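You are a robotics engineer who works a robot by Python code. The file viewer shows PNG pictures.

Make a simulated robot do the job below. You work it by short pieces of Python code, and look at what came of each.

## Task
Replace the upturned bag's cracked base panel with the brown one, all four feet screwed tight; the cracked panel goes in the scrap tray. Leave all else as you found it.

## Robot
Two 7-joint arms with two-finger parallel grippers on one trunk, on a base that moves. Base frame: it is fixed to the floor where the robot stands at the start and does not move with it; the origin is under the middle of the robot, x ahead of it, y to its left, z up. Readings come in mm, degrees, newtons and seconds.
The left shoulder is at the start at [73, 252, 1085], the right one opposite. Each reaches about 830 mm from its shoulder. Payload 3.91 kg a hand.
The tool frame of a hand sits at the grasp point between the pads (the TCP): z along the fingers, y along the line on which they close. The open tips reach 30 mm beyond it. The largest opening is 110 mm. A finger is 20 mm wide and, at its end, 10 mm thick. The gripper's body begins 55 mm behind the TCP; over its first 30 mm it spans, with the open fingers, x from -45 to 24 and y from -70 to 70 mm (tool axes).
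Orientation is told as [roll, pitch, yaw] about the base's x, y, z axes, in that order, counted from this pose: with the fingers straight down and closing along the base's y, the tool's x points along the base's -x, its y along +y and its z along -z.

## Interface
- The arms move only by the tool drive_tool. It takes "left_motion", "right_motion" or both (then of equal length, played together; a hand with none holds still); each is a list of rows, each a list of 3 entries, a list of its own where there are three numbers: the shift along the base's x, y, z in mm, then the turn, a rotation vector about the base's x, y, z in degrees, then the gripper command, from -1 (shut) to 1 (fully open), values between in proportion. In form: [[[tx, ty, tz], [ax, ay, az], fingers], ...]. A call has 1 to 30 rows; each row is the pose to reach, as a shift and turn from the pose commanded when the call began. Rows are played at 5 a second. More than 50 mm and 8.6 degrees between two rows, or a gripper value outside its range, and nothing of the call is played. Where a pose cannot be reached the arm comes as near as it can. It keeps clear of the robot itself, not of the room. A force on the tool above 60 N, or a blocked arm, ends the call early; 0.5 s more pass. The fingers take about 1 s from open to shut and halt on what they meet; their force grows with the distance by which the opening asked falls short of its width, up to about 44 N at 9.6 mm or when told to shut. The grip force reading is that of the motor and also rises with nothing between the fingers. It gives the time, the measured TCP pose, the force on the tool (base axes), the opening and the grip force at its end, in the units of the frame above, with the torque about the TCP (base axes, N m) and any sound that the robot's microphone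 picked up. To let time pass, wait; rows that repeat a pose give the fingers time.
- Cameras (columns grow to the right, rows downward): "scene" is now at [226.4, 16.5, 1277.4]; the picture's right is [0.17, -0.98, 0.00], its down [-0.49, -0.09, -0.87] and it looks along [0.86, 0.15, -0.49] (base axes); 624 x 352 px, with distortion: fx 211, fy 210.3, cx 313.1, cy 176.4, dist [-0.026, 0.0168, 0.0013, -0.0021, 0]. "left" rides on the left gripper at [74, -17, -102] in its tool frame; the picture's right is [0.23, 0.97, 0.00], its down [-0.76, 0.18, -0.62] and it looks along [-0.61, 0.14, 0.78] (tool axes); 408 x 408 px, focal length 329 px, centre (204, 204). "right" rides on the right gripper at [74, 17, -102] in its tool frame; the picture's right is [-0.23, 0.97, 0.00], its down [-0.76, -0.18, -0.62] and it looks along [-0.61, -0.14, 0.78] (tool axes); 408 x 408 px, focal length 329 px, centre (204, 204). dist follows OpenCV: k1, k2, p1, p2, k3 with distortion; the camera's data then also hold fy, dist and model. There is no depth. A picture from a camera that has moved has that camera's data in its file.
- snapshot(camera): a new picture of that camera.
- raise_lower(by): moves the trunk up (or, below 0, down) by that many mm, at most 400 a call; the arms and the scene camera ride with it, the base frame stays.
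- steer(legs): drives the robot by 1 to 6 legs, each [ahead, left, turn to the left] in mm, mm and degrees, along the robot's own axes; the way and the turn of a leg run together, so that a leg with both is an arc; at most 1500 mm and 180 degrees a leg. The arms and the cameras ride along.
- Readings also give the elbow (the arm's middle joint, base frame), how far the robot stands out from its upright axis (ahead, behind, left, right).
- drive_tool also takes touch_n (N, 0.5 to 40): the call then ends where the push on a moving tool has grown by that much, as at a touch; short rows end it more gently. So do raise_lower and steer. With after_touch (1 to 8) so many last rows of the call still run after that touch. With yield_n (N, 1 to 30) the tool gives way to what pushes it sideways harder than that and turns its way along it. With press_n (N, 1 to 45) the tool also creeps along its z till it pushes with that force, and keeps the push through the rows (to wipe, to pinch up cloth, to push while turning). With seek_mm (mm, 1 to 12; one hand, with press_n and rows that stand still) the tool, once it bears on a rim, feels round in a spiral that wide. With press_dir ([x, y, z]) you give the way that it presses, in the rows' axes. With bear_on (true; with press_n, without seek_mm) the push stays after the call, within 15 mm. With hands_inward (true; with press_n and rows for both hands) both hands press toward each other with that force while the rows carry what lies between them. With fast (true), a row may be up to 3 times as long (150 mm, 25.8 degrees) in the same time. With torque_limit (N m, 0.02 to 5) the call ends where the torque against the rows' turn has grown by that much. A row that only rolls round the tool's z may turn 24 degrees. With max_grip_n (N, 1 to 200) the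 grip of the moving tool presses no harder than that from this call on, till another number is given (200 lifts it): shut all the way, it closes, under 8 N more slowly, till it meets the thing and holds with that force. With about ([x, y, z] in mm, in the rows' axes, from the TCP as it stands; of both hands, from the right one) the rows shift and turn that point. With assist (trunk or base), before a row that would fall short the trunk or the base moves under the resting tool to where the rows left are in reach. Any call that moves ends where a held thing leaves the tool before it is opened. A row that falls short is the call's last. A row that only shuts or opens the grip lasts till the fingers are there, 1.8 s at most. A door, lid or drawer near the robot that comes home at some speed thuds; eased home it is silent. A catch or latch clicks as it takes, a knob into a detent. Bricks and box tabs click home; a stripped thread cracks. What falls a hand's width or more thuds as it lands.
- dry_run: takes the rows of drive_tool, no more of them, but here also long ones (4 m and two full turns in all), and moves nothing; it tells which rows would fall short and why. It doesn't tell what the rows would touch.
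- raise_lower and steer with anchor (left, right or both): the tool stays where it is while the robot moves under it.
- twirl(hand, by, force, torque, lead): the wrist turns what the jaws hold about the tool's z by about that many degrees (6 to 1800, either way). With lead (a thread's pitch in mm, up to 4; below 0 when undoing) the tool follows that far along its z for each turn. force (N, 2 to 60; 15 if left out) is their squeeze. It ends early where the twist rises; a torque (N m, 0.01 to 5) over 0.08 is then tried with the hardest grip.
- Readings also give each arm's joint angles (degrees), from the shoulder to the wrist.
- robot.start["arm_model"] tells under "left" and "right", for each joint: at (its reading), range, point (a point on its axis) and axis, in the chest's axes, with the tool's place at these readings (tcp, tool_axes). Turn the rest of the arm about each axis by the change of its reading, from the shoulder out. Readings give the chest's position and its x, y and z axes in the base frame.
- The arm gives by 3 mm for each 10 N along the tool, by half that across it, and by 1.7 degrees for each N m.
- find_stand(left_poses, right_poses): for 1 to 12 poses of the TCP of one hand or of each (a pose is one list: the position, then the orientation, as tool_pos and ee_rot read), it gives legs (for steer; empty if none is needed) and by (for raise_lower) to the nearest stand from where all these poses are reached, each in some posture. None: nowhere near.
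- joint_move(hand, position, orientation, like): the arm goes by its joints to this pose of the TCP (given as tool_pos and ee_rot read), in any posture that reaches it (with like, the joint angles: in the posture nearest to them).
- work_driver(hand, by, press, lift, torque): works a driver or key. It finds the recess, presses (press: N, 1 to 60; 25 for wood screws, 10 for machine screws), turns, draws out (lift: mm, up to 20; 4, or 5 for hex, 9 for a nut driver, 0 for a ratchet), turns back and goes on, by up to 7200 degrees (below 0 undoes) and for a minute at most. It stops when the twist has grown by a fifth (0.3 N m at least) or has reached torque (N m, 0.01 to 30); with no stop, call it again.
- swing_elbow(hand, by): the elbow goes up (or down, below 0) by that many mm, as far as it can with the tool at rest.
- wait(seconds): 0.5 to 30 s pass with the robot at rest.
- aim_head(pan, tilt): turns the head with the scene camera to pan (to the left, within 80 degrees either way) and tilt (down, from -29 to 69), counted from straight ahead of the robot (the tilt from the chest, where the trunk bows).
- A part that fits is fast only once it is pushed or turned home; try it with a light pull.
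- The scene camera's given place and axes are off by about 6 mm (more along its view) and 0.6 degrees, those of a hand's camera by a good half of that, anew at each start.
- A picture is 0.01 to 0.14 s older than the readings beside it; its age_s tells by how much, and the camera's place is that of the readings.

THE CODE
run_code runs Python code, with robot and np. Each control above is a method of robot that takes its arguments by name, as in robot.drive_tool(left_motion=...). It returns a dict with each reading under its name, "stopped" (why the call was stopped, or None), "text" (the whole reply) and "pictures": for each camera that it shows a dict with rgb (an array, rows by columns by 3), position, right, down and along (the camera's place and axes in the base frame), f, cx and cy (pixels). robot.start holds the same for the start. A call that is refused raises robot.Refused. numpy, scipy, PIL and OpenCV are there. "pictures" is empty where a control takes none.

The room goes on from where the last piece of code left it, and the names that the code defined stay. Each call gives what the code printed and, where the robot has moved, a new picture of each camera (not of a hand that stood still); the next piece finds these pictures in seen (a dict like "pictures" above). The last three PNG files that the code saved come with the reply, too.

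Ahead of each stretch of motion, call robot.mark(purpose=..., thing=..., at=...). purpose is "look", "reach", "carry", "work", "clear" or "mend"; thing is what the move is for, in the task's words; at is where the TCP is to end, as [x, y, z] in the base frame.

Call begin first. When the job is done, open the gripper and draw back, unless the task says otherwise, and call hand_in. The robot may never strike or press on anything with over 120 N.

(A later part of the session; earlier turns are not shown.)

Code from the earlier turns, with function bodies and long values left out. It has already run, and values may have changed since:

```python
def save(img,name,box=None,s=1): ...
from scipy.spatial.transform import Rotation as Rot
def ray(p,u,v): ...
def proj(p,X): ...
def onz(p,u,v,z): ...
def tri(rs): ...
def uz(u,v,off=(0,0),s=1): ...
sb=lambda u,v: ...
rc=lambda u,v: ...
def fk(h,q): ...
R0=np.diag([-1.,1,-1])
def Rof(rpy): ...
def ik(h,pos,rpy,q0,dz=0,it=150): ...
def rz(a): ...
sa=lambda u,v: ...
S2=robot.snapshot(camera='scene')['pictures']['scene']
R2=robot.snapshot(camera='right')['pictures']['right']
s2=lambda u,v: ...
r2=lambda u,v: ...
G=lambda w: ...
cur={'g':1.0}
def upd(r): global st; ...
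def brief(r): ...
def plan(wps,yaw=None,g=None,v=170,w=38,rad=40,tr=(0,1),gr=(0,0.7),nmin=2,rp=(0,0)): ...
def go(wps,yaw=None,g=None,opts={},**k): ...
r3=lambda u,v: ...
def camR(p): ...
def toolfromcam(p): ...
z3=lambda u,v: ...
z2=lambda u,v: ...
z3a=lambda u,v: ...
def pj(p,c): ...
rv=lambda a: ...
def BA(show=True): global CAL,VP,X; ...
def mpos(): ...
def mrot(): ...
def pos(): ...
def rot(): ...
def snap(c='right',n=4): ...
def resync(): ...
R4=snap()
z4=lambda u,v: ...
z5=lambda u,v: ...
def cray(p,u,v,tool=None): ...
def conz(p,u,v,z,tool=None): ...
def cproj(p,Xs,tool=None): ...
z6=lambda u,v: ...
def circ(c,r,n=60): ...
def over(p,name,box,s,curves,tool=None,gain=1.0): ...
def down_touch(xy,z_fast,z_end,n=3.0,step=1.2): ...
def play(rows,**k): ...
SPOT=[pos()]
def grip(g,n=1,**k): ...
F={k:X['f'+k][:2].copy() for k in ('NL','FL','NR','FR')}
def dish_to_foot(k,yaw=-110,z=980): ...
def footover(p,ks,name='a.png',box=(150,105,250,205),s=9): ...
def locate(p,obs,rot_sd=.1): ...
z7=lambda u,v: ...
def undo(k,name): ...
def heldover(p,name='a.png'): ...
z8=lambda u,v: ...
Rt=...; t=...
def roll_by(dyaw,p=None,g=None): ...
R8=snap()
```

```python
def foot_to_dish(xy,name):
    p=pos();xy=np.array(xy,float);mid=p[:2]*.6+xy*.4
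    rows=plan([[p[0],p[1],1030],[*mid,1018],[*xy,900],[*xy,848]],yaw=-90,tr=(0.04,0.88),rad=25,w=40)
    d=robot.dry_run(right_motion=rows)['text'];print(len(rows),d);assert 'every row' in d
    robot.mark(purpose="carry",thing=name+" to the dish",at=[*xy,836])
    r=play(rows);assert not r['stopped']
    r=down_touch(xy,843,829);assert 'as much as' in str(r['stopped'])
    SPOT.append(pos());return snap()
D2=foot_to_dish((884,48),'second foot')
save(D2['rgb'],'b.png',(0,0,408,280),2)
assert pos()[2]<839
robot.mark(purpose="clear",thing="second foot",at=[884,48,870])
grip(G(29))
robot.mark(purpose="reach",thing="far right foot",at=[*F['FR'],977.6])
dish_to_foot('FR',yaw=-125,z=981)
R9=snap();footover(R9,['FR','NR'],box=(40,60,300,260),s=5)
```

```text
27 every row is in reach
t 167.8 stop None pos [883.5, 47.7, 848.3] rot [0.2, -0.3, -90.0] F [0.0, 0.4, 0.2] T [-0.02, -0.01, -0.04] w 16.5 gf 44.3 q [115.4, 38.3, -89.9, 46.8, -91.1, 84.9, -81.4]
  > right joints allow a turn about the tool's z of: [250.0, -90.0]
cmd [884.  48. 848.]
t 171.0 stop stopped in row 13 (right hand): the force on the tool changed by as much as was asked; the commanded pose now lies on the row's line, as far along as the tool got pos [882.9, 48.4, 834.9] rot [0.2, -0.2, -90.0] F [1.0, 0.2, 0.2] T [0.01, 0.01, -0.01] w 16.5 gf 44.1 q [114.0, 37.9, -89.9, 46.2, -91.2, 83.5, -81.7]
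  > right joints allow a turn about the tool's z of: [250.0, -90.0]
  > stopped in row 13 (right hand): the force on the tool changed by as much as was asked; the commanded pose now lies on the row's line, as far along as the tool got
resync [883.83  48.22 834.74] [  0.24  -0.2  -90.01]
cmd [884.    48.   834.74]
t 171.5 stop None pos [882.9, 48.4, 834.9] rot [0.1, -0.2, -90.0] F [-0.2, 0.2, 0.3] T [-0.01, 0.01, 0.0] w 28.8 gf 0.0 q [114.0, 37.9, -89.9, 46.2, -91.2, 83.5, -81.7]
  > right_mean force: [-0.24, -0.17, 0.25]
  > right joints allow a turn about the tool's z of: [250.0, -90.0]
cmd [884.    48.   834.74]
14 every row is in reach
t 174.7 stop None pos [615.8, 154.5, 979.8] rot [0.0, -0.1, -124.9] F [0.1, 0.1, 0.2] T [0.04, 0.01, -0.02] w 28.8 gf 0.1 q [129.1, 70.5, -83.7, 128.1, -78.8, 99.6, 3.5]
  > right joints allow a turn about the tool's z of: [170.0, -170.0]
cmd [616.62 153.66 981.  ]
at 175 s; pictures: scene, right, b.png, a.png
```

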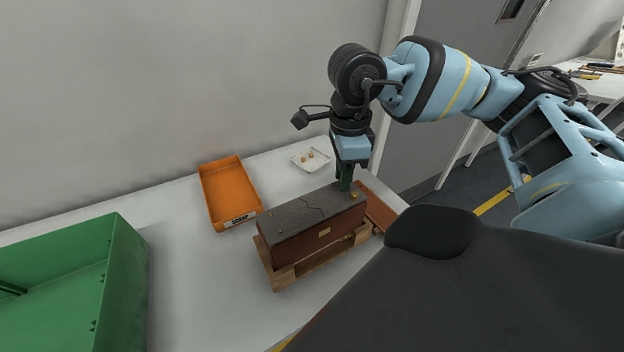

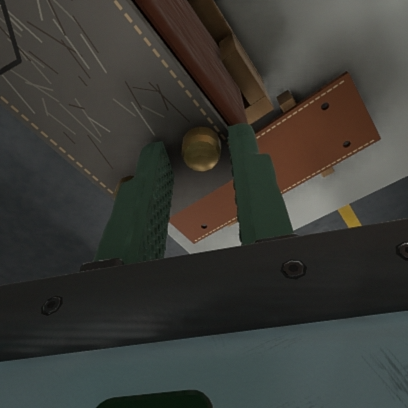

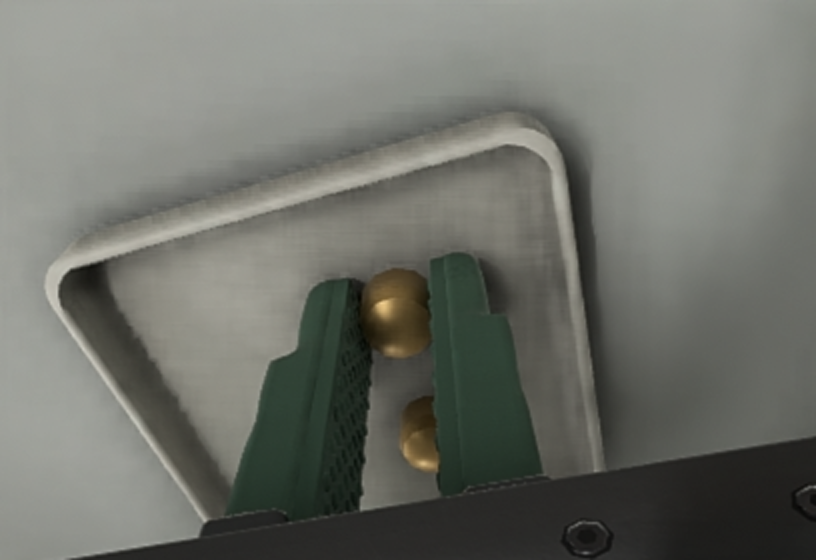

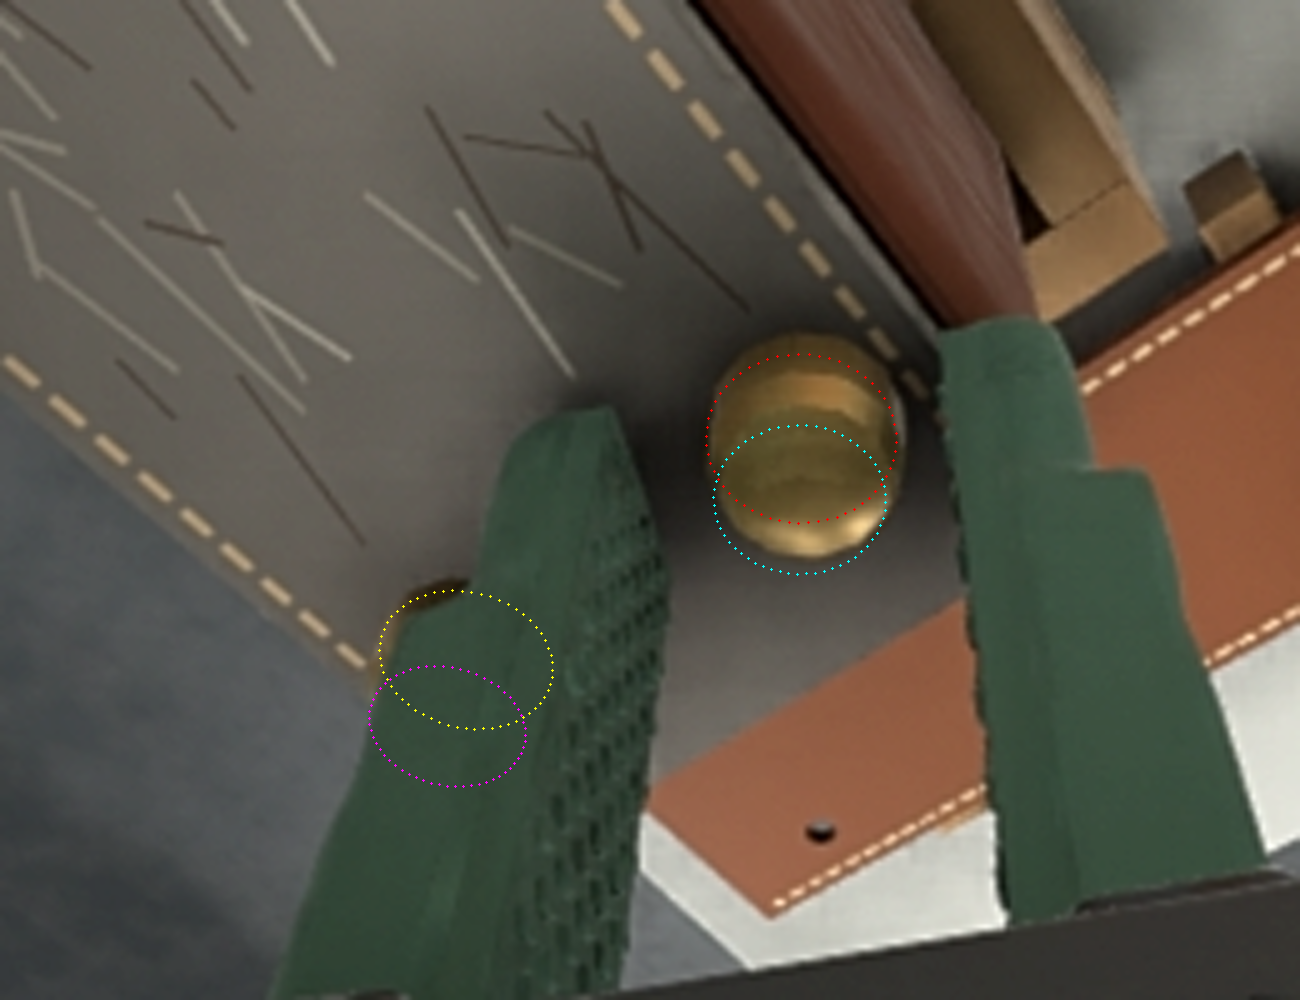

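```python
def avgtool(p):
    t0,Rt=toolfromcam(p);print('cmd',p['cmd'],'read',p['tp'],'cam',t0)
    return (t0+p['tp']+p['cmd'])/3,Rot.from_matrix([Rt,Rof(p['tr']),p['cmdR']]).mean().as_matrix()
z9=lambda u,v:uz(u,v,(40,60),5)
t,Rt=avgtool(R9)
f=conz(R9,*z9(806,482),957.4,(t,Rt));print(f,np.linalg.norm(f[:2]-F['FL']))
F['FR']=f[:2];cur['p']=t.copy()
go([[*F['FR'],977.6]],g=G(24))
r=undo('FR','far right foot')
R10=snap();heldover(R10)
```

```text
cmd [616.62 153.66 981.  ] read [615.8 154.5 979.8] cam [616.98 153.22 982.06]
[618.41 154.67 957.4 ] 158.85319852803147
t 175.5 stop None pos [617.3, 154.9, 977.6] rot [0.0, -0.1, -124.9] F [-0.7, -0.7, 1.3] T [-0.01, 0.05, -0.01] w 24.0 gf 0.0 q [128.7, 70.2, -83.9, 128.0, -79.3, 99.2, 3.6]
  > right joints allow a turn about the tool's z of: [170.0, -170.0]
cmd [618.41 154.67 977.6 ]
t 237.5 stop it has come off its thread and is still held pos [616.5, 156.3, 985.7] rot [-0.3, -0.4, 25.6] F [1.4, 0.5, -0.6] T [0.01, 0.01, 0.0] w 16.2 gf 25.0 q [98.0, 64.9, -48.1, 128.0, -84.2, 112.6, -144.9]
  > fingers rolled: -1590.0
  > strokes: 10
  > stopped: it has come off its thread and is still held
resync [617.04 155.94 985.93] [-0.23 -0.32 25.6 ]
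at 238 s; pictures: scene, right, a.png
```

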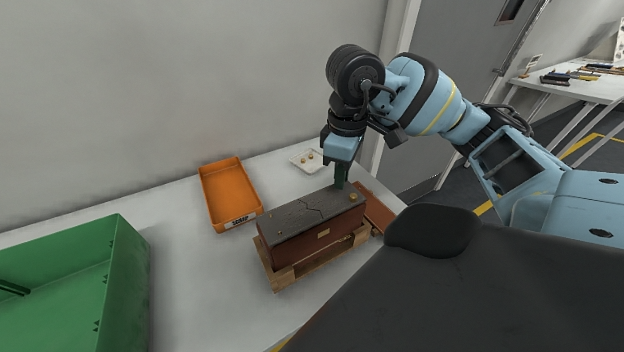

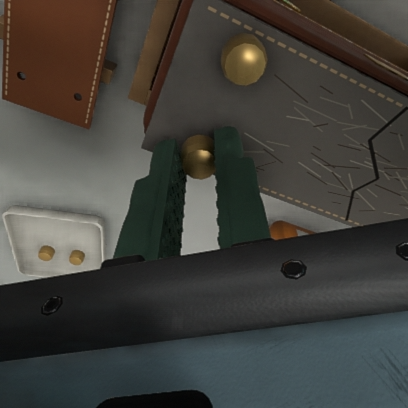

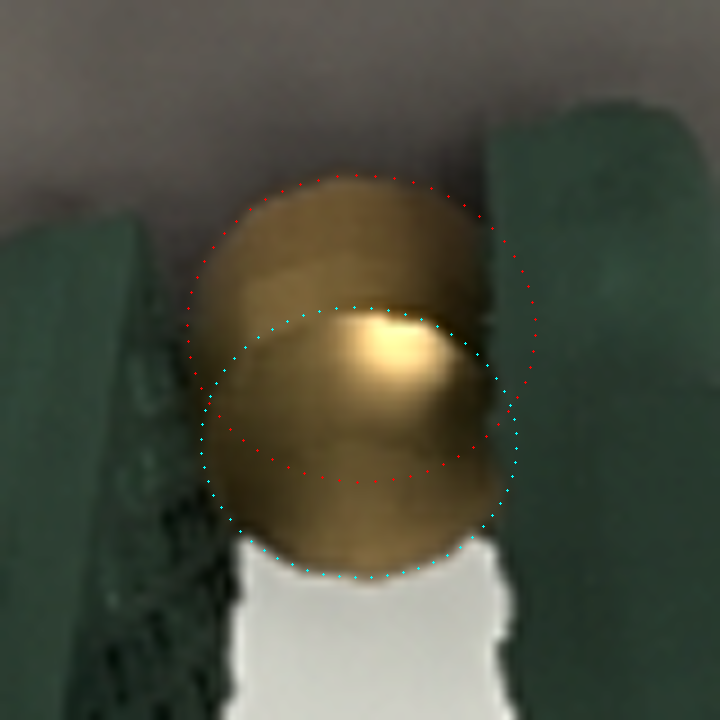

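```python
t,Rt=avgtool(R10);f=conz(R10,246,64,957.4,(t,Rt));print(f)
F['NR']=F['FR']+F['NL']-F['FL'];print(F['NR'])
D3=foot_to_dish((846,12),'third foot')
save(D3['rgb'],'b.png',(0,0,408,280),2)
assert pos()[2]<839
robot.mark(purpose="clear",thing="third foot",at=[846,12,870])
grip(G(26))
robot.mark(purpose="reach",thing="near right foot",at=[*F['NR'],977.6])
dish_to_foot('NR',yaw=-125,z=981)
R11=snap();footover(R11,['NR'],box=(80,60,340,260),s=5)
```

```text
cmd [617.04 155.94 985.93] read [616.5 156.3 985.7] cam [617.58 155.57 986.16]
[574.51 165.19 957.4 ]
[575.13 163.81]
22 every row is in reach
t 242.2 stop None pos [847.5, 10.8, 848.6] rot [-0.3, 0.1, -89.7] F [0.5, -0.4, -0.4] T [0.01, 0.02, -0.02] w 16.1 gf 44.5 q [106.9, 47.0, -75.0, 57.1, -100.2, 89.7, -81.4]
  > right joints allow a turn about the tool's z of: [250.0, -90.0]
cmd [846.  12. 848.]
t 245.0 stop stopped in row 11 (right hand): the force on the tool changed by as much as was asked; the commanded pose now lies on the row's line, as far along as the tool got pos [844.6, 12.3, 834.6] rot [-0.4, 0.1, -89.7] F [-0.3, 0.4, -0.2] T [0.03, -0.01, 0.0] w 16.1 gf 43.8 q [105.6, 46.8, -75.2, 56.9, -100.4, 88.3, -81.3]
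  > right joints allow a turn about the tool's z of: [250.0, -90.0]
  > stopped in row 11 (right hand): the force on the tool changed by as much as was asked; the commanded pose now lies on the row's line, as far along as the tool got
resync [845.2   12.29 835.94] [ -0.36   0.13 -89.67]
cmd [846.    12.   835.94]
t 245.6 stop None pos [844.5, 12.2, 834.6] rot [-0.2, 0.2, -90.2] F [-0.5, -0.3, -0.1] T [-0.03, -0.03, 0.02] w 26.0 gf 0.0 q [105.6, 46.8, -75.1, 56.9, -100.4, 88.3, -80.8]
  > right_mean force: [0.19, 0.02, 0.45]
  > right joints allow a turn about the tool's z of: [250.0, -90.0]
cmd [846.    12.   835.94]
15 every row is in reach
t 248.9 stop None pos [574.6, 161.8, 979.9] rot [0.1, 0.1, -124.8] F [-0.7, 0.0, -0.2] T [0.0, 0.01, -0.01] w 26.0 gf 0.1 q [112.7, 73.0, -65.6, 136.7, -78.7, 103.3, 9.4]
  > right joints allow a turn about the tool's z of: [160.0, -180.0]
cmd [575.13 163.81 981.  ]
at 249 s; pictures: scene, right, b.png, a.png
```

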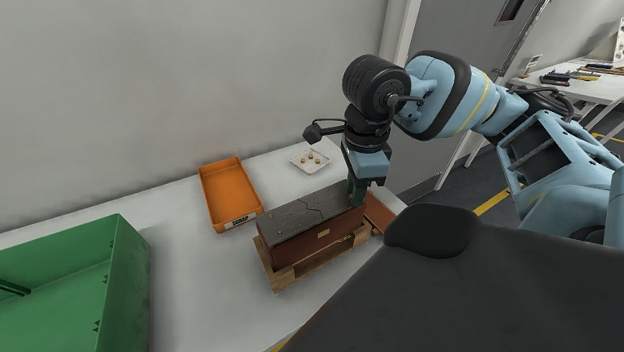

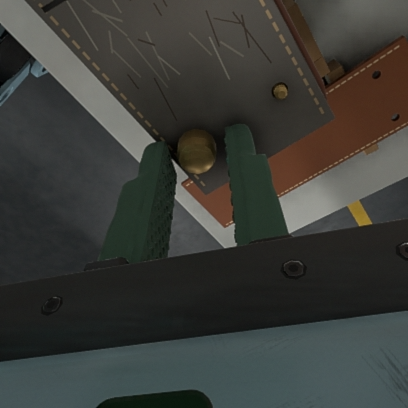

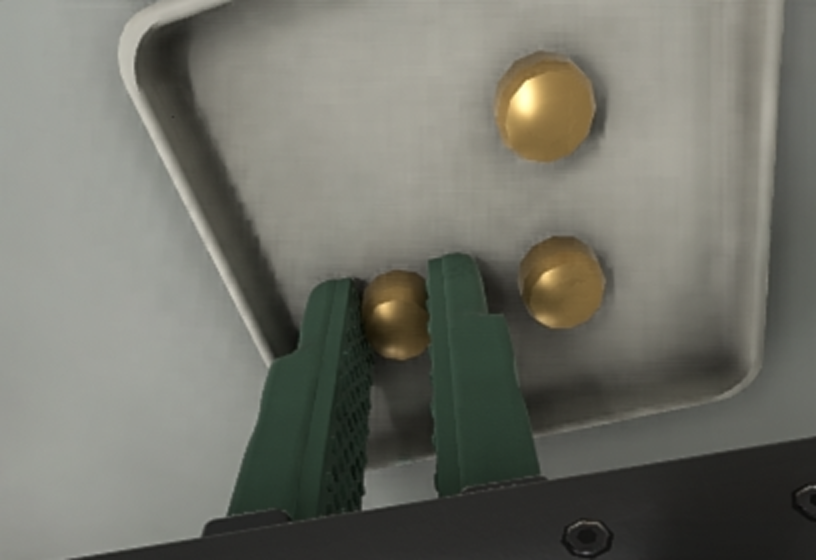

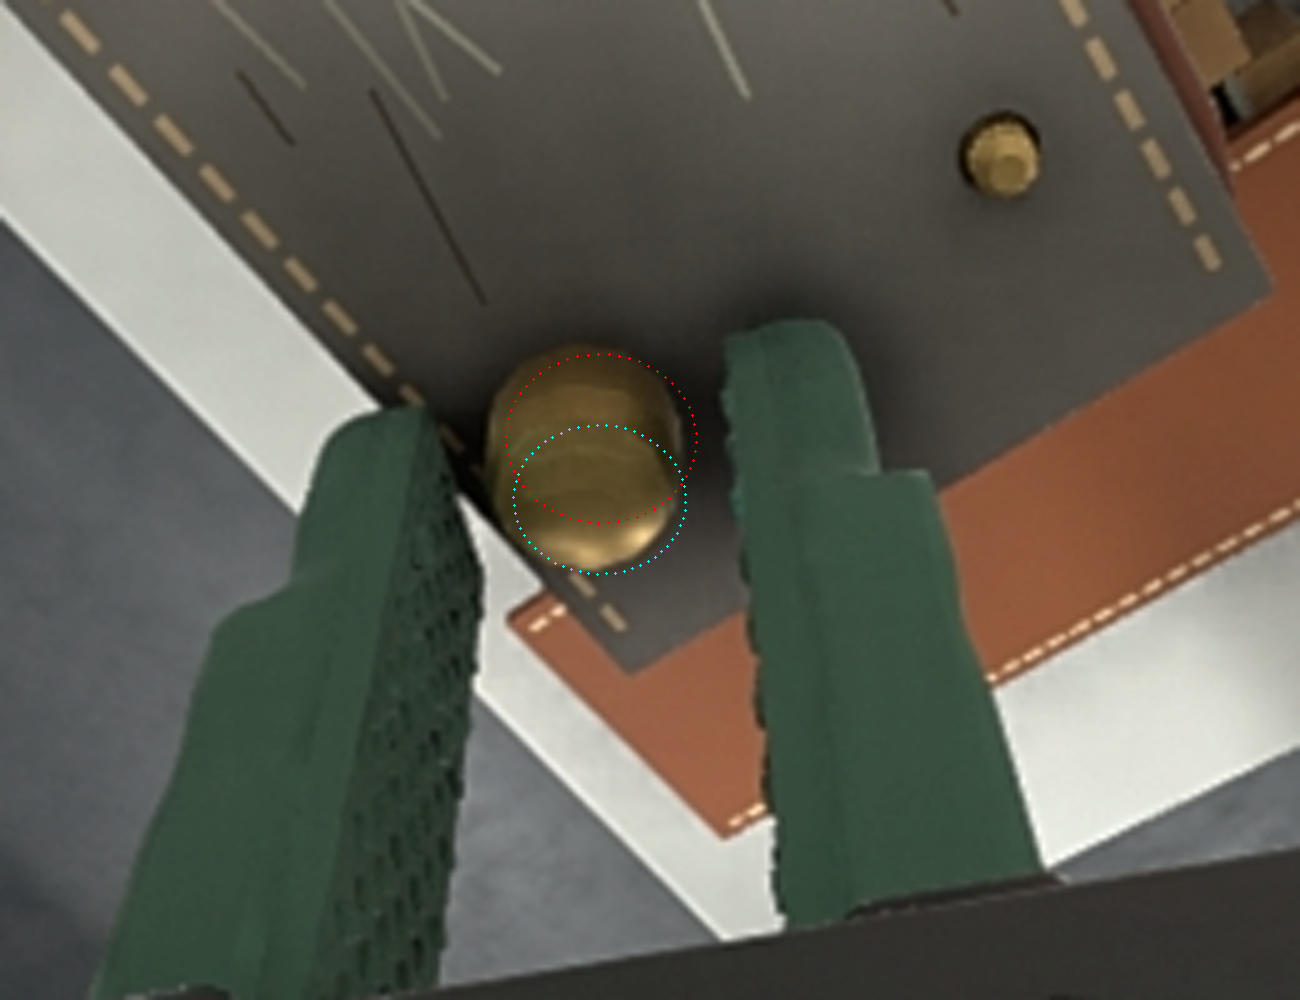

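```python
z11=lambda u,v:uz(u,v,(80,60),5)
t,Rt=avgtool(R11)
a=conz(R11,*z11(1275,290),946.4,(t,Rt));b=conz(R11,*z11(632,676),946.4,(t,Rt));s_=conz(R11,*z11(1012,172),950.7,(t,Rt));f=conz(R11,*z11(588,494),957.4,(t,Rt))
print(a,b,np.linalg.norm(a-b),s_,f,np.linalg.norm((s_-f)[:2]))
F['NR']=f[:2];cur['p']=t.copy()
go([[*F['NR'],977.8]],g=G(23))
r=undo('NR','near right foot')
R12=snap();heldover(R12)
```

```text
cmd [575.13 163.81 981.  ] read [574.6 161.8 979.9] cam [574.15 160.23 980.16]
[626.08 127.61 946.4 ] [556.32 141.46 946.4 ] 71.1245351797867 [617.91 154.99 950.7 ] [574.89 163.49 957.4 ] 43.854490983871024
t 249.5 stop None pos [575.5, 163.3, 977.0] rot [0.1, 0.1, -124.8] F [0.6, 0.5, -0.2] T [-0.02, -0.03, 0.0] w 23.0 gf 0.1 q [112.5, 72.4, -65.8, 136.7, -79.2, 103.1, 9.8]
  > right joints allow a turn about the tool's z of: [160.0, -180.0]
cmd [574.89 163.49 977.8 ]
t 309.5 stop None pos [573.6, 163.9, 980.5] rot [0.2, 0.2, 35.5] F [-0.1, 0.4, -0.4] T [0.0, -0.01, 0.01] w 26.4 gf 0.1 q [91.0, 66.6, -39.8, 136.4, -80.5, 113.9, -148.7]
  > right_mean force: [-0.1, -0.28, -0.52]
  > fingers rolled: -1240.0
  > strokes: 8
resync [573.7  162.96 981.43] [ 0.2   0.25 35.58]
at 310 s; pictures: scene, right, a.png
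```

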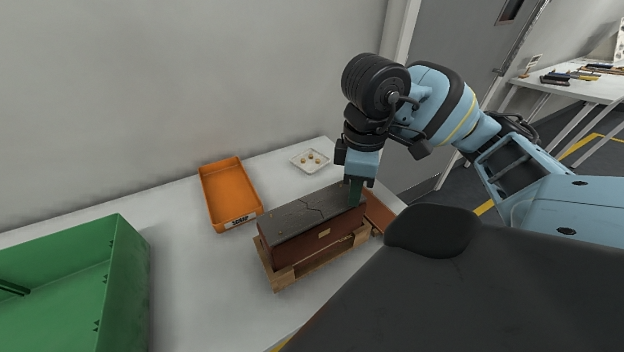

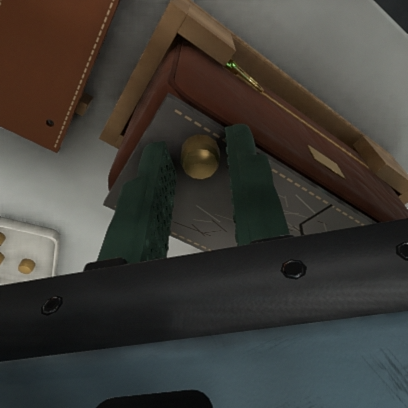

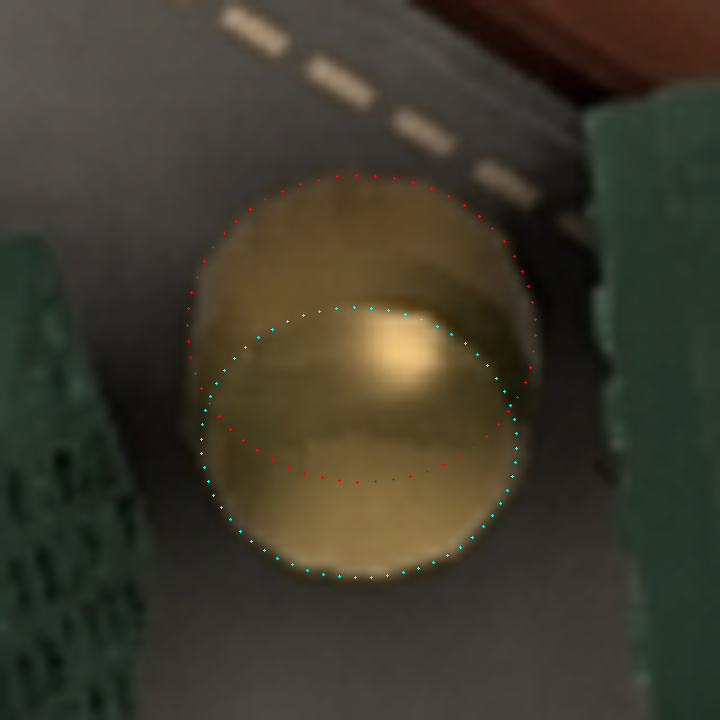

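```python
cur['g']=G(26.4)
roll_by(-160)
r=undo('NR','near right foot')
R12=snap();heldover(R12)
```

```text
t 311.8 stop None pos [571.7, 163.1, 982.1] rot [0.2, 0.1, -124.6] F [1.3, -0.5, 0.4] T [0.01, -0.02, 0.02] w 26.4 gf 0.1 q [105.0, 71.3, -56.3, 136.8, -79.0, 106.7, 10.3]
  > right joints allow a turn about the tool's z of: [160.0, -180.0]
cmd [573.7  162.96 981.43]
t 324.9 stop it has come off its thread and is still held pos [574.8, 163.5, 987.4] rot [0.3, 0.0, 35.5] F [0.0, 0.0, -0.7] T [0.01, 0.01, -0.03] w 16.9 gf 26.0 q [95.9, 68.0, -44.3, 136.1, -78.9, 112.1, -148.8]
  > fingers rolled: -340.0
  > strokes: 3
  > stopped: it has come off its thread and is still held
resync [574.71 162.25 987.96] [ 0.33  0.03 35.54]
at 325 s; pictures: scene, right, a.png
```

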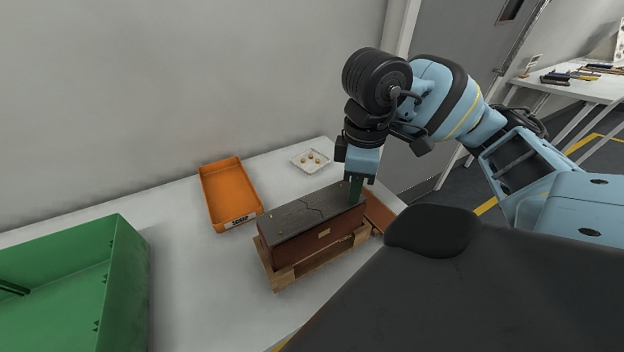

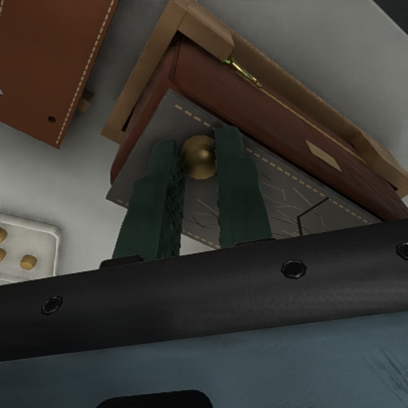

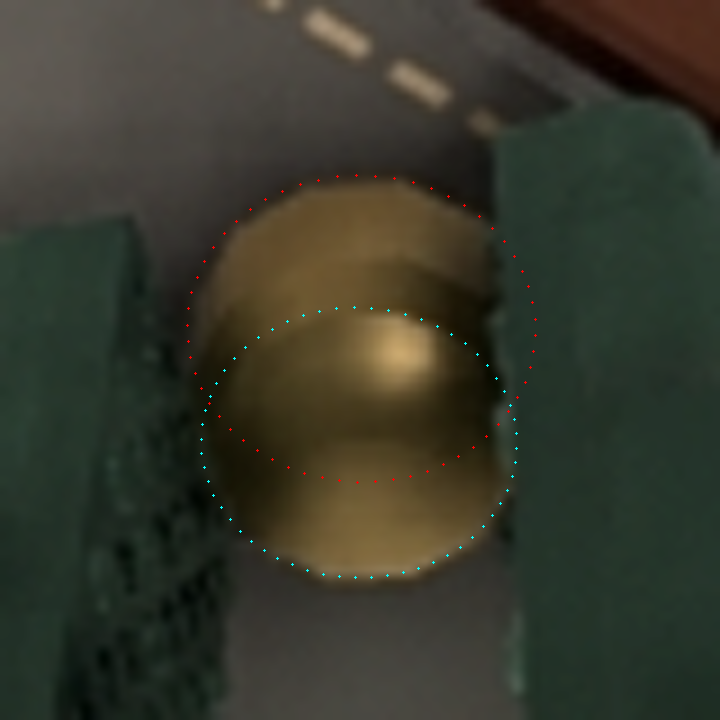

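```python
F['NL']=np.array([606.3,319.55]);F['FL']=np.array([649.5,310.5]);F['FR']=np.array([618.0,154.9]);F['NR']=np.array([574.85,163.7])
BC=np.mean(list(F.values()),0);print(BC)
for n,a in (('cNL',(226,360)),('cFL',(1196,121))): print(tri([cray(R4,*z4(*a),VP[1]['R4']),(np.r_[X[n][:2],0],np.array([0,0,1.]))]))
D4=foot_to_dish((846,48),'fourth foot')
save(D4['rgb'],'b.png',(0,0,408,280),2)
assert pos()[2]<839
robot.mark(purpose="clear",thing="fourth foot",at=[846,48,870])
grip(G(26))
p=pos();mid=p[:2]*.45+BC*.55
rows=plan([[p[0],p[1],890],[*mid,1015],[*BC,1030],[*BC,1000]],yaw=-101.5,g=G(92),gr=(0.15,0.7),tr=(0.1,0.85),rad=30,v=190)
d=robot.dry_run(right_motion=rows)['text'];print(len(rows),d);assert 'every row' in d
robot.mark(purpose="reach",thing="cracked panel",at=[*BC,972])
play(rows)
R13=snap();S13=snap('scene')
save(np.clip(R13['rgb']*1.5,0,255).astype(np.uint8),'a.png',(0,0,408,280),3.5)
save(np.clip(R12['rgb']*1.8,0,255).astype(np.uint8),'c.png',(0,0,408,280),3.5)
```

```text
[612.16 237.16]
(array([598.39, 347.29, 940.38]), [0.22, 0.22])
(array([667.77, 332.74, 939.65]), [0.14, 0.14])
24 every row is in reach
t 330.0 stop None pos [845.3, 48.2, 847.2] rot [-0.2, 0.0, -89.7] F [-0.4, 0.0, 0.2] T [-0.01, 0.02, 0.0] w 16.9 gf 44.1 q [105.9, 46.1, -74.7, 62.6, -100.9, 90.2, -75.1]
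  > right joints allow a turn about the tool's z of: [250.0, -90.0]
cmd [846.  48. 848.]
t 332.3 stop stopped in row 9 (right hand): the force on the tool changed by as much as was asked; the commanded pose now lies on the row's line, as far along as the tool got pos [844.9, 48.2, 835.8] rot [-0.2, 0.1, -89.7] F [0.0, 0.2, 0.5] T [0.02, 0.06, 0.03] w 16.9 gf 44.2 q [105.0, 45.7, -74.8, 61.9, -101.1, 89.1, -75.4]
  > right joints allow a turn about the tool's z of: [250.0, -90.0]
  > stopped in row 9 (right hand): the force on the tool changed by as much as was asked; the commanded pose now lies on the row's line, as far along as the tool got
resync [845.07  48.05 836.33] [ -0.23   0.1  -89.74]
cmd [846.    48.   836.33]
t 332.9 stop None pos [844.9, 48.2, 835.8] rot [-0.2, 0.1, -89.7] F [-0.1, 0.7, -0.2] T [0.0, 0.03, -0.03] w 25.7 gf 0.2 q [105.0, 45.7, -74.8, 61.9, -101.1, 89.1, -75.4]
  > right_mean force: [0.0, 0.07, 0.46]
  > right joints allow a turn about the tool's z of: [250.0, -90.0]
cmd [846.    48.   836.33]
14 every row is in reach
t 336.2 stop None pos [613.0, 238.6, 999.3] rot [-0.1, 0.3, -101.3] F [-0.5, 0.2, 0.6] T [0.02, -0.01, -0.03] w 92.5 gf 0.0 q [124.8, 55.9, -76.6, 128.7, -76.8, 101.6, -4.2]
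  > right joints allow a turn about the tool's z of: [180.0, -170.0]
cmd [ 612.16  237.16 1000.  ]
at 336 s; pictures: scene, right, b.png, a.png, c.png
```

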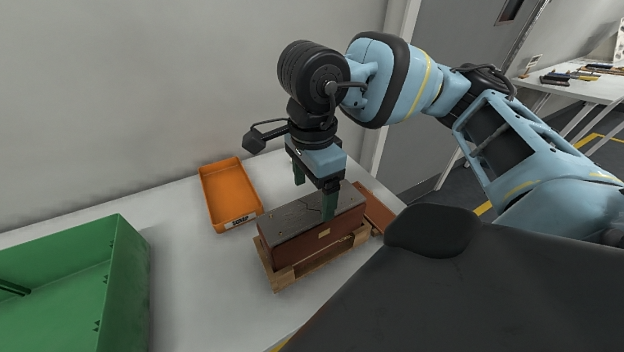

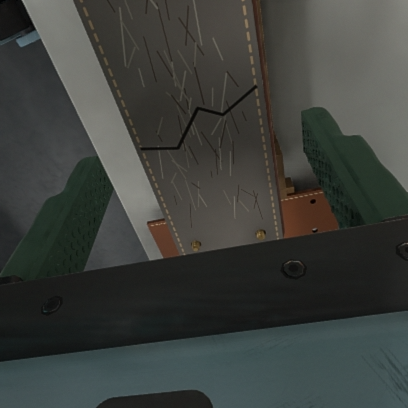

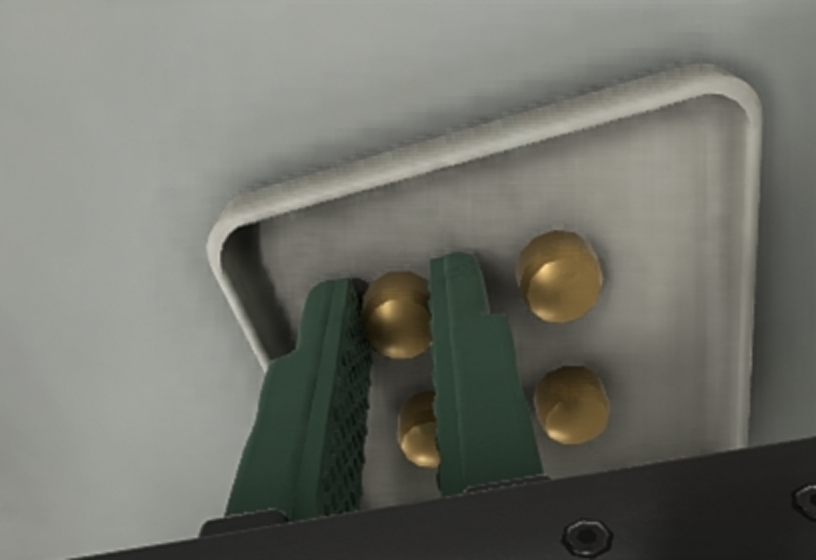

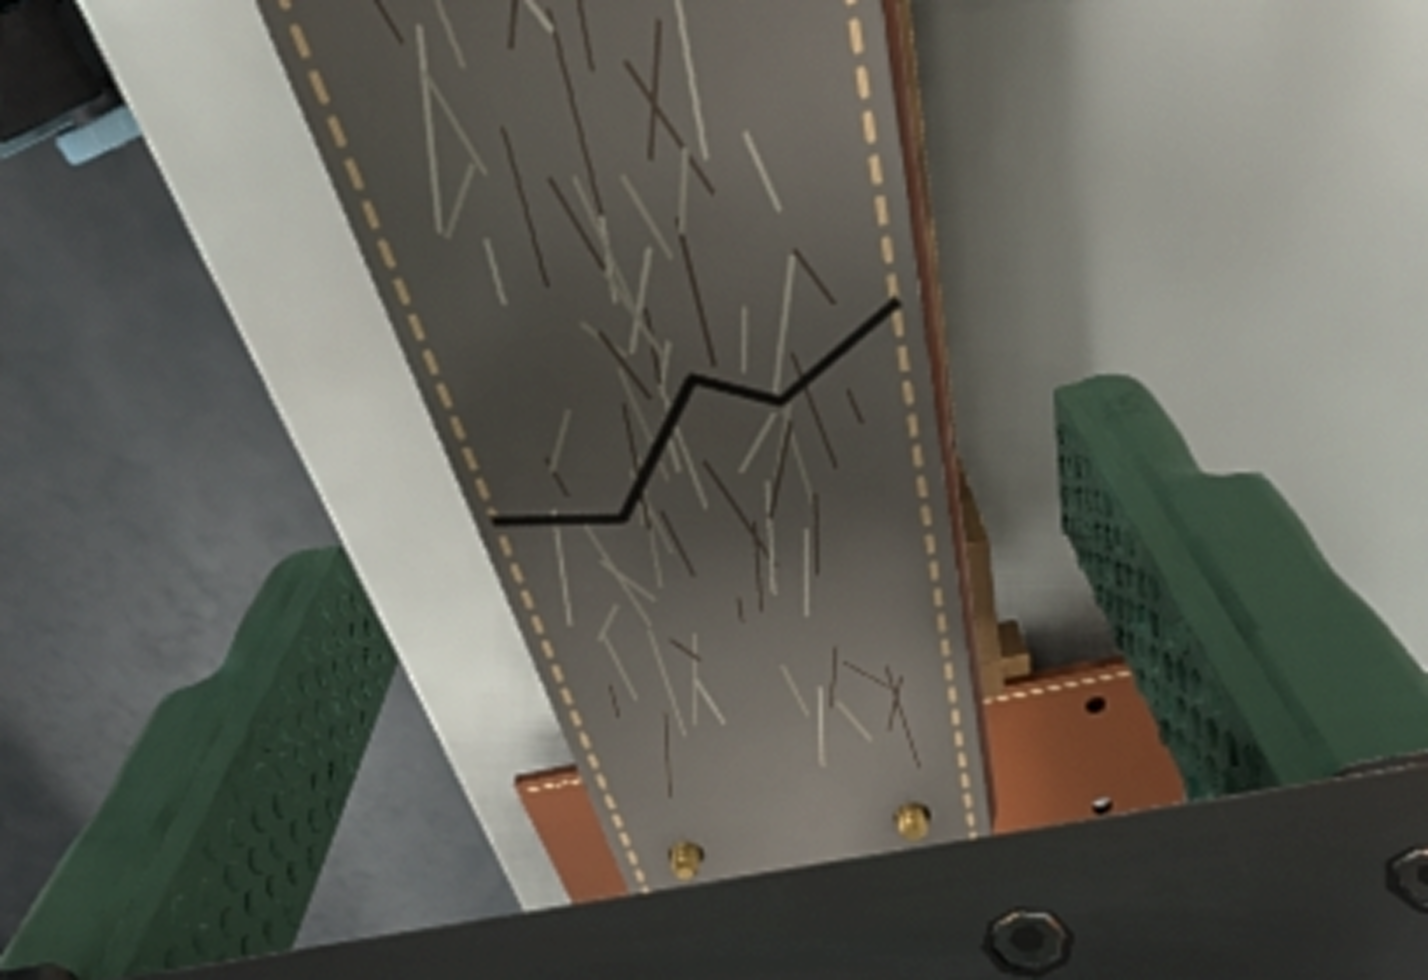

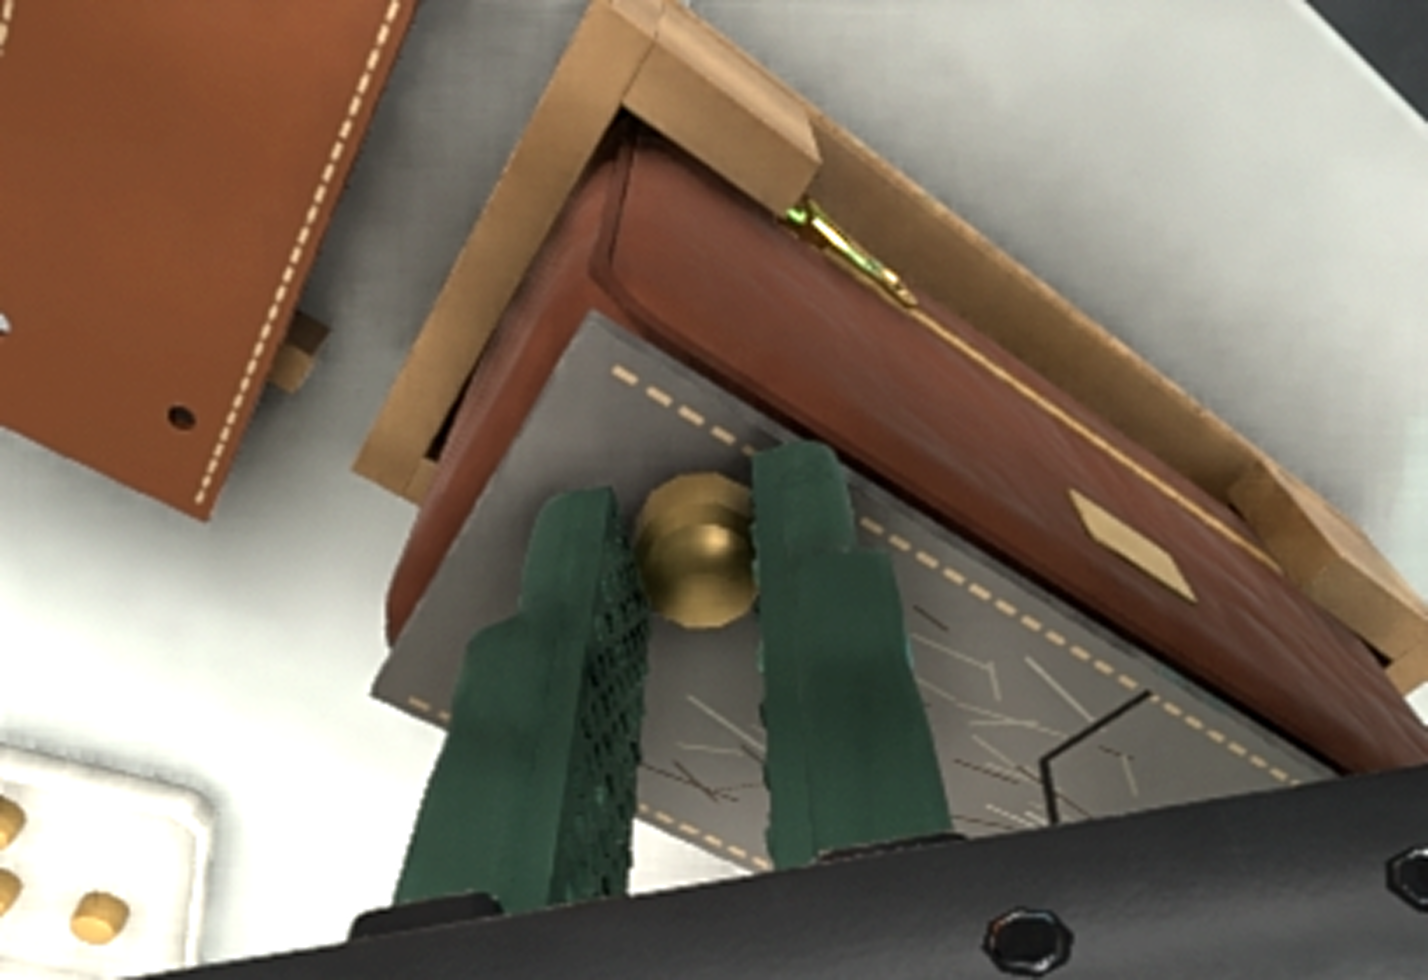

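```python
t,Rt=locate(R13,[(X[n],r3(*a)) for n,a in [('k3',(463,66)),('k4',(442,236)),('k5',(419,26)),('k2',(706,159)),('k6',(487,239)),('k7',(503,128))]]+[(np.r_[F['FR'],950.7],r3(912,830)),(np.r_[F['NR'],950.7],r3(684,871))])
print(Rot.from_matrix(Rt@R0).as_euler('xyz',degrees=True))
cur['p']=t.copy();cur['R']=Rot.from_matrix(Rt@R0)
go([[*BC,978]],yaw=-101.5,g=G(88),v=70)
r=play([[[0,0,-z],[0,0,0],G(88-z)] for z in (2,4,5.5,6.7)],touch_n=3)
R14=snap()
save(np.clip(R14['rgb']*1.5,0,255).astype(np.uint8),'a.png',(0,0,408,280),3.5)
```

```text
true [ 617.7   242.09 1007.8 ] cmd [ 612.16  237.16 1000.  ] read [613.  238.6 999.3] cam [ 614.17  237.34 1001.63] res [  4.3  11.2   3.1   6.3   5.4  11.3  -8.9 -41.    1.8   7.    2.7   9.5  -6.7   0.3  -4.8  -2.4]
[  -0.42    0.44 -100.11]
t 337.1 stop None pos [607.0, 233.4, 970.4] rot [0.2, -0.5, -102.6] F [0.2, 0.0, 0.1] T [0.0, 0.0, -0.03] w 88.6 gf 0.1 q [121.3, 57.5, -78.3, 131.5, -81.2, 99.5, -2.7]
  > right joints allow a turn about the tool's z of: [170.0, -170.0]
cmd [612.16 237.16 978.  ]
t 338.6 stop stopped in row 4 (right hand): the force on the tool changed by as much as was asked; the commanded pose now lies on the row's line, as far along as the tool got pos [606.4, 233.6, 966.0] rot [0.4, -0.5, -102.6] F [0.3, -0.2, -0.6] T [0.0, -0.03, 0.0] w 82.7 gf 1.0 q [120.8, 57.7, -78.5, 131.8, -82.0, 99.2, -2.6]
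  > right joints allow a turn about the tool's z of: [170.0, -170.0]
  > stopped in row 4 (right hand): the force on the tool changed by as much as was asked; the commanded pose now lies on the row's line, as far along as the tool got
resync [606.55 233.32 966.44] [   0.39   -0.48 -102.59]
cmd [612.16 237.16 966.44]
at 339 s; pictures: scene, right, a.png
```

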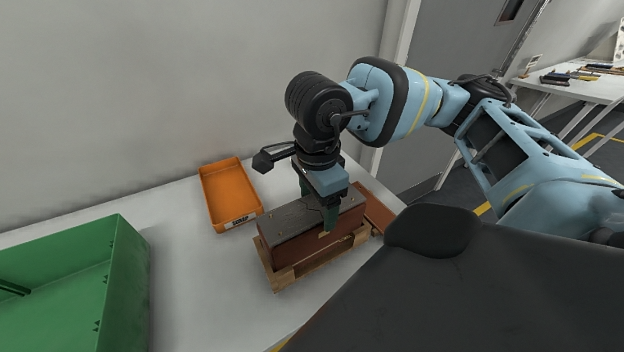

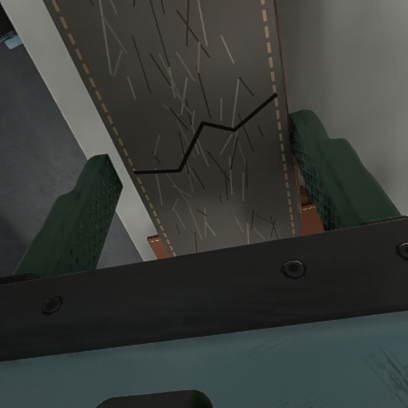

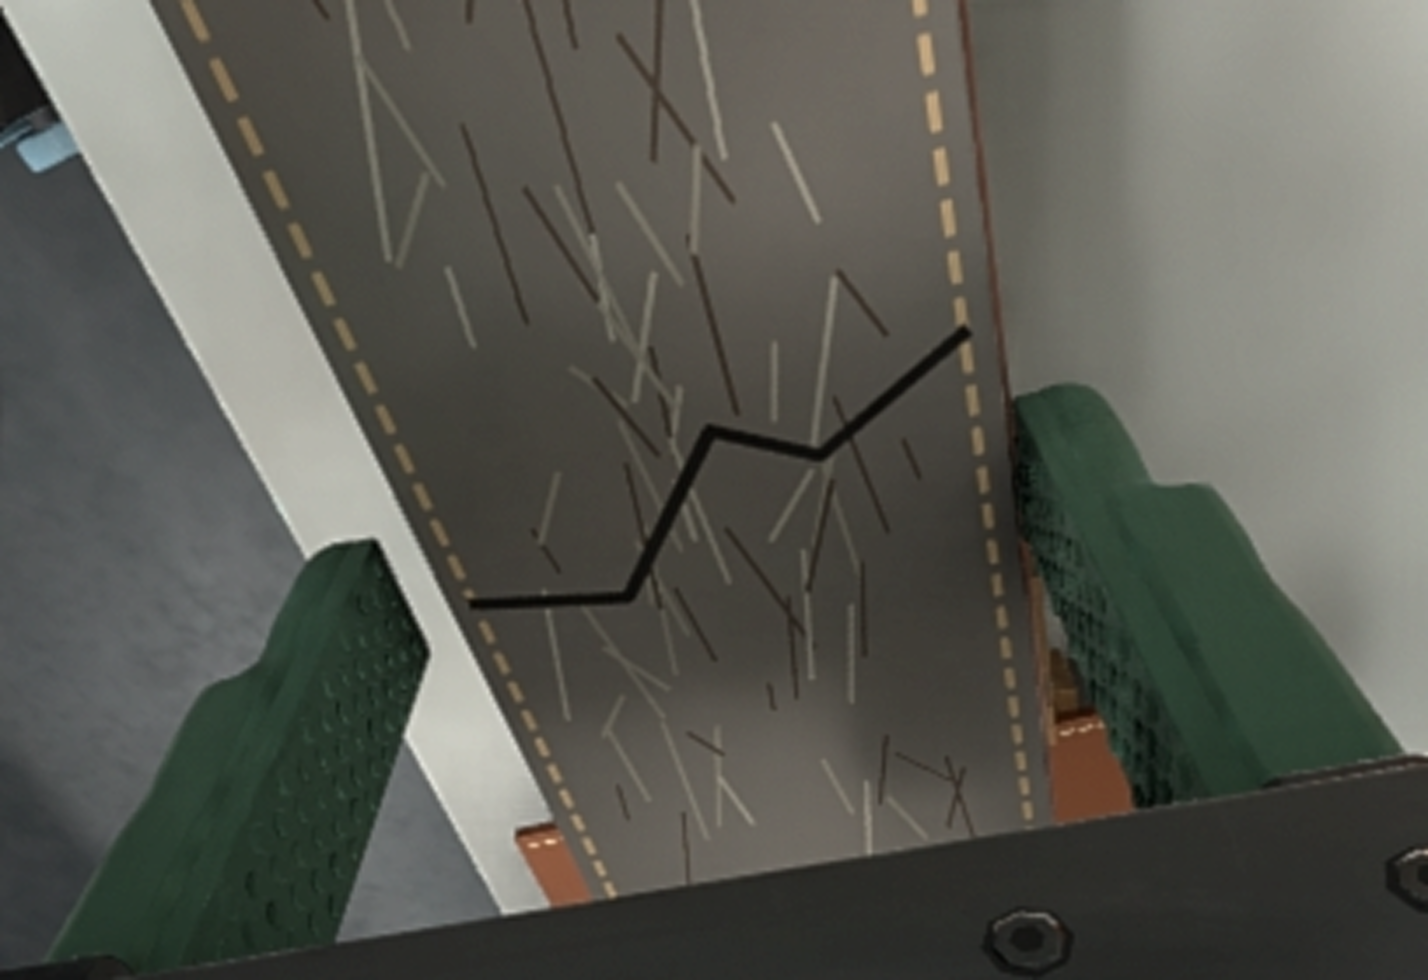

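```python
t13,Rt13=locate(R13,[(X[n],r3(*a)) for n,a in [('k3',(463,66)),('k4',(442,236)),('k5',(419,26)),('k6',(487,239)),('k7',(503,128))]]+[(np.r_[F['FR'],950.7],r3(912,830)),(np.r_[F['NR'],950.7],r3(684,871))])
print(Rot.from_matrix(Rt13@R0).as_euler('xyz',degrees=True))
K13=[(492,521),(624,518),(692,378),(782,402),(898,301),(442,236),(706,159),(724,724),(779,211)]
K14=[(470,604),(630,597),(709,429),(821,455),(968,329),(394,265),(724,159),(754,825),(819,222)]
t,Rt=locate(R14,[(conz(R13,*r3(*a),946.4,(t13,Rt13)),r3(*b)) for a,b in zip(K13,K14)])
print(Rot.from_matrix(Rt@R0).as_euler('xyz',degrees=True))
```

```text
true [ 613.48  237.32 1000.  ] cmd [ 612.16  237.16 1000.  ] read [613.  238.6 999.3] cam [ 614.17  237.34 1001.63] res [ 0.3  0.5 -0.1 -0.4  0.3 -0.1 -0.6  0.1 -0.1 -0.   0.6  0.4 -0.3 -0.5]
[  -0.03    0.19 -101.38]
true [607.26 231.87 966.11] cmd [612.16 237.16 966.44] read [606.4 233.6 966. ] cam [606.7  233.03 966.88] res [-0.1 -0.4 -0.2 -0.3  0.4  0.2  0.2  0.3 -0.1  0.6 -0.2 -0.5  0.4 -0.1 -0.6 -0.1 -0.1  0.1]
[   0.32   -0.31 -102.48]
at 339 s; pictures: none, as the robot has not moved
```

```python
cur['p']=t.copy();cur['R']=Rot.from_matrix(Rt@R0);cur['g']=G(82.7)
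robot.mark(purpose="mend",thing="cracked panel",at=[*BC,971.3])
go([[*BC,971.3]],yaw=-101.5,nmin=3)
robot.mark(purpose="reach",thing="cracked panel",at=[*BC,971.3])
grip(G(64))
R15=snap()
save(np.clip(R15['rgb']*1.5,0,255).astype(np.uint8),'a.png',(0,0,408,280),3.5)
S15=snap('scene')
for z in (835,840):
    print(z,[conz(S2,*s2(*a),z) for a in [(46,213),(282,143),(437,445),(133,557)]],[conz(R2,*r2(*a),z,VP[1]['R2']) for a in [(845,668),(452,680),(858,1000),(537,1050)]])
```

```text
t 339.5 stop None pos [611.4, 239.1, 971.4] rot [-0.1, -0.3, -102.1] F [0.2, 0.9, -1.1] T [-0.02, 0.01, 0.01] w 82.7 gf 0.0 q [121.2, 56.3, -78.0, 130.5, -81.0, 99.6, -2.8]
  > right joints allow a turn about the tool's z of: [170.0, -170.0]
cmd [612.16 237.16 971.3 ]
t 340.1 stop None pos [611.5, 239.0, 971.5] rot [0.0, -0.3, -101.7] F [0.4, -0.6, -0.5] T [0.05, 0.02, -0.05] w 71.1 gf 30.1 q [121.1, 56.3, -78.0, 130.5, -81.0, 99.6, -3.3]
  > right_mean force: [0.3, 0.22, -0.14]
  > right joints allow a turn about the tool's z of: [170.0, -170.0]
cmd [612.16 237.16 971.3 ]
835 [array([1053.21,  344.79,  835.  ]), array([1027.73,  220.98,  835.  ]), array([773.43, 273.45, 835.  ]), array([803.58, 396.68, 835.  ])] [array([801.32, 397.41, 835.  ]), array([776.18, 272.56, 835.  ]), array([952.11, 368.53, 835.  ]), array([950.5 , 234.76, 835.  ])]
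840 [array([1045.66,  345.59,  840.  ]), array([1020.47,  223.24,  840.  ]), array([769.18, 275.09, 840.  ]), array([798.97, 396.87, 840.  ])] [array([798.24, 398.03, 840.  ]), array([773.46, 274.91, 840.  ]), array([946.95, 369.56, 840.  ]), array([945.37, 237.64, 840.  ])]
at 340 s; pictures: scene, right, a.png
```

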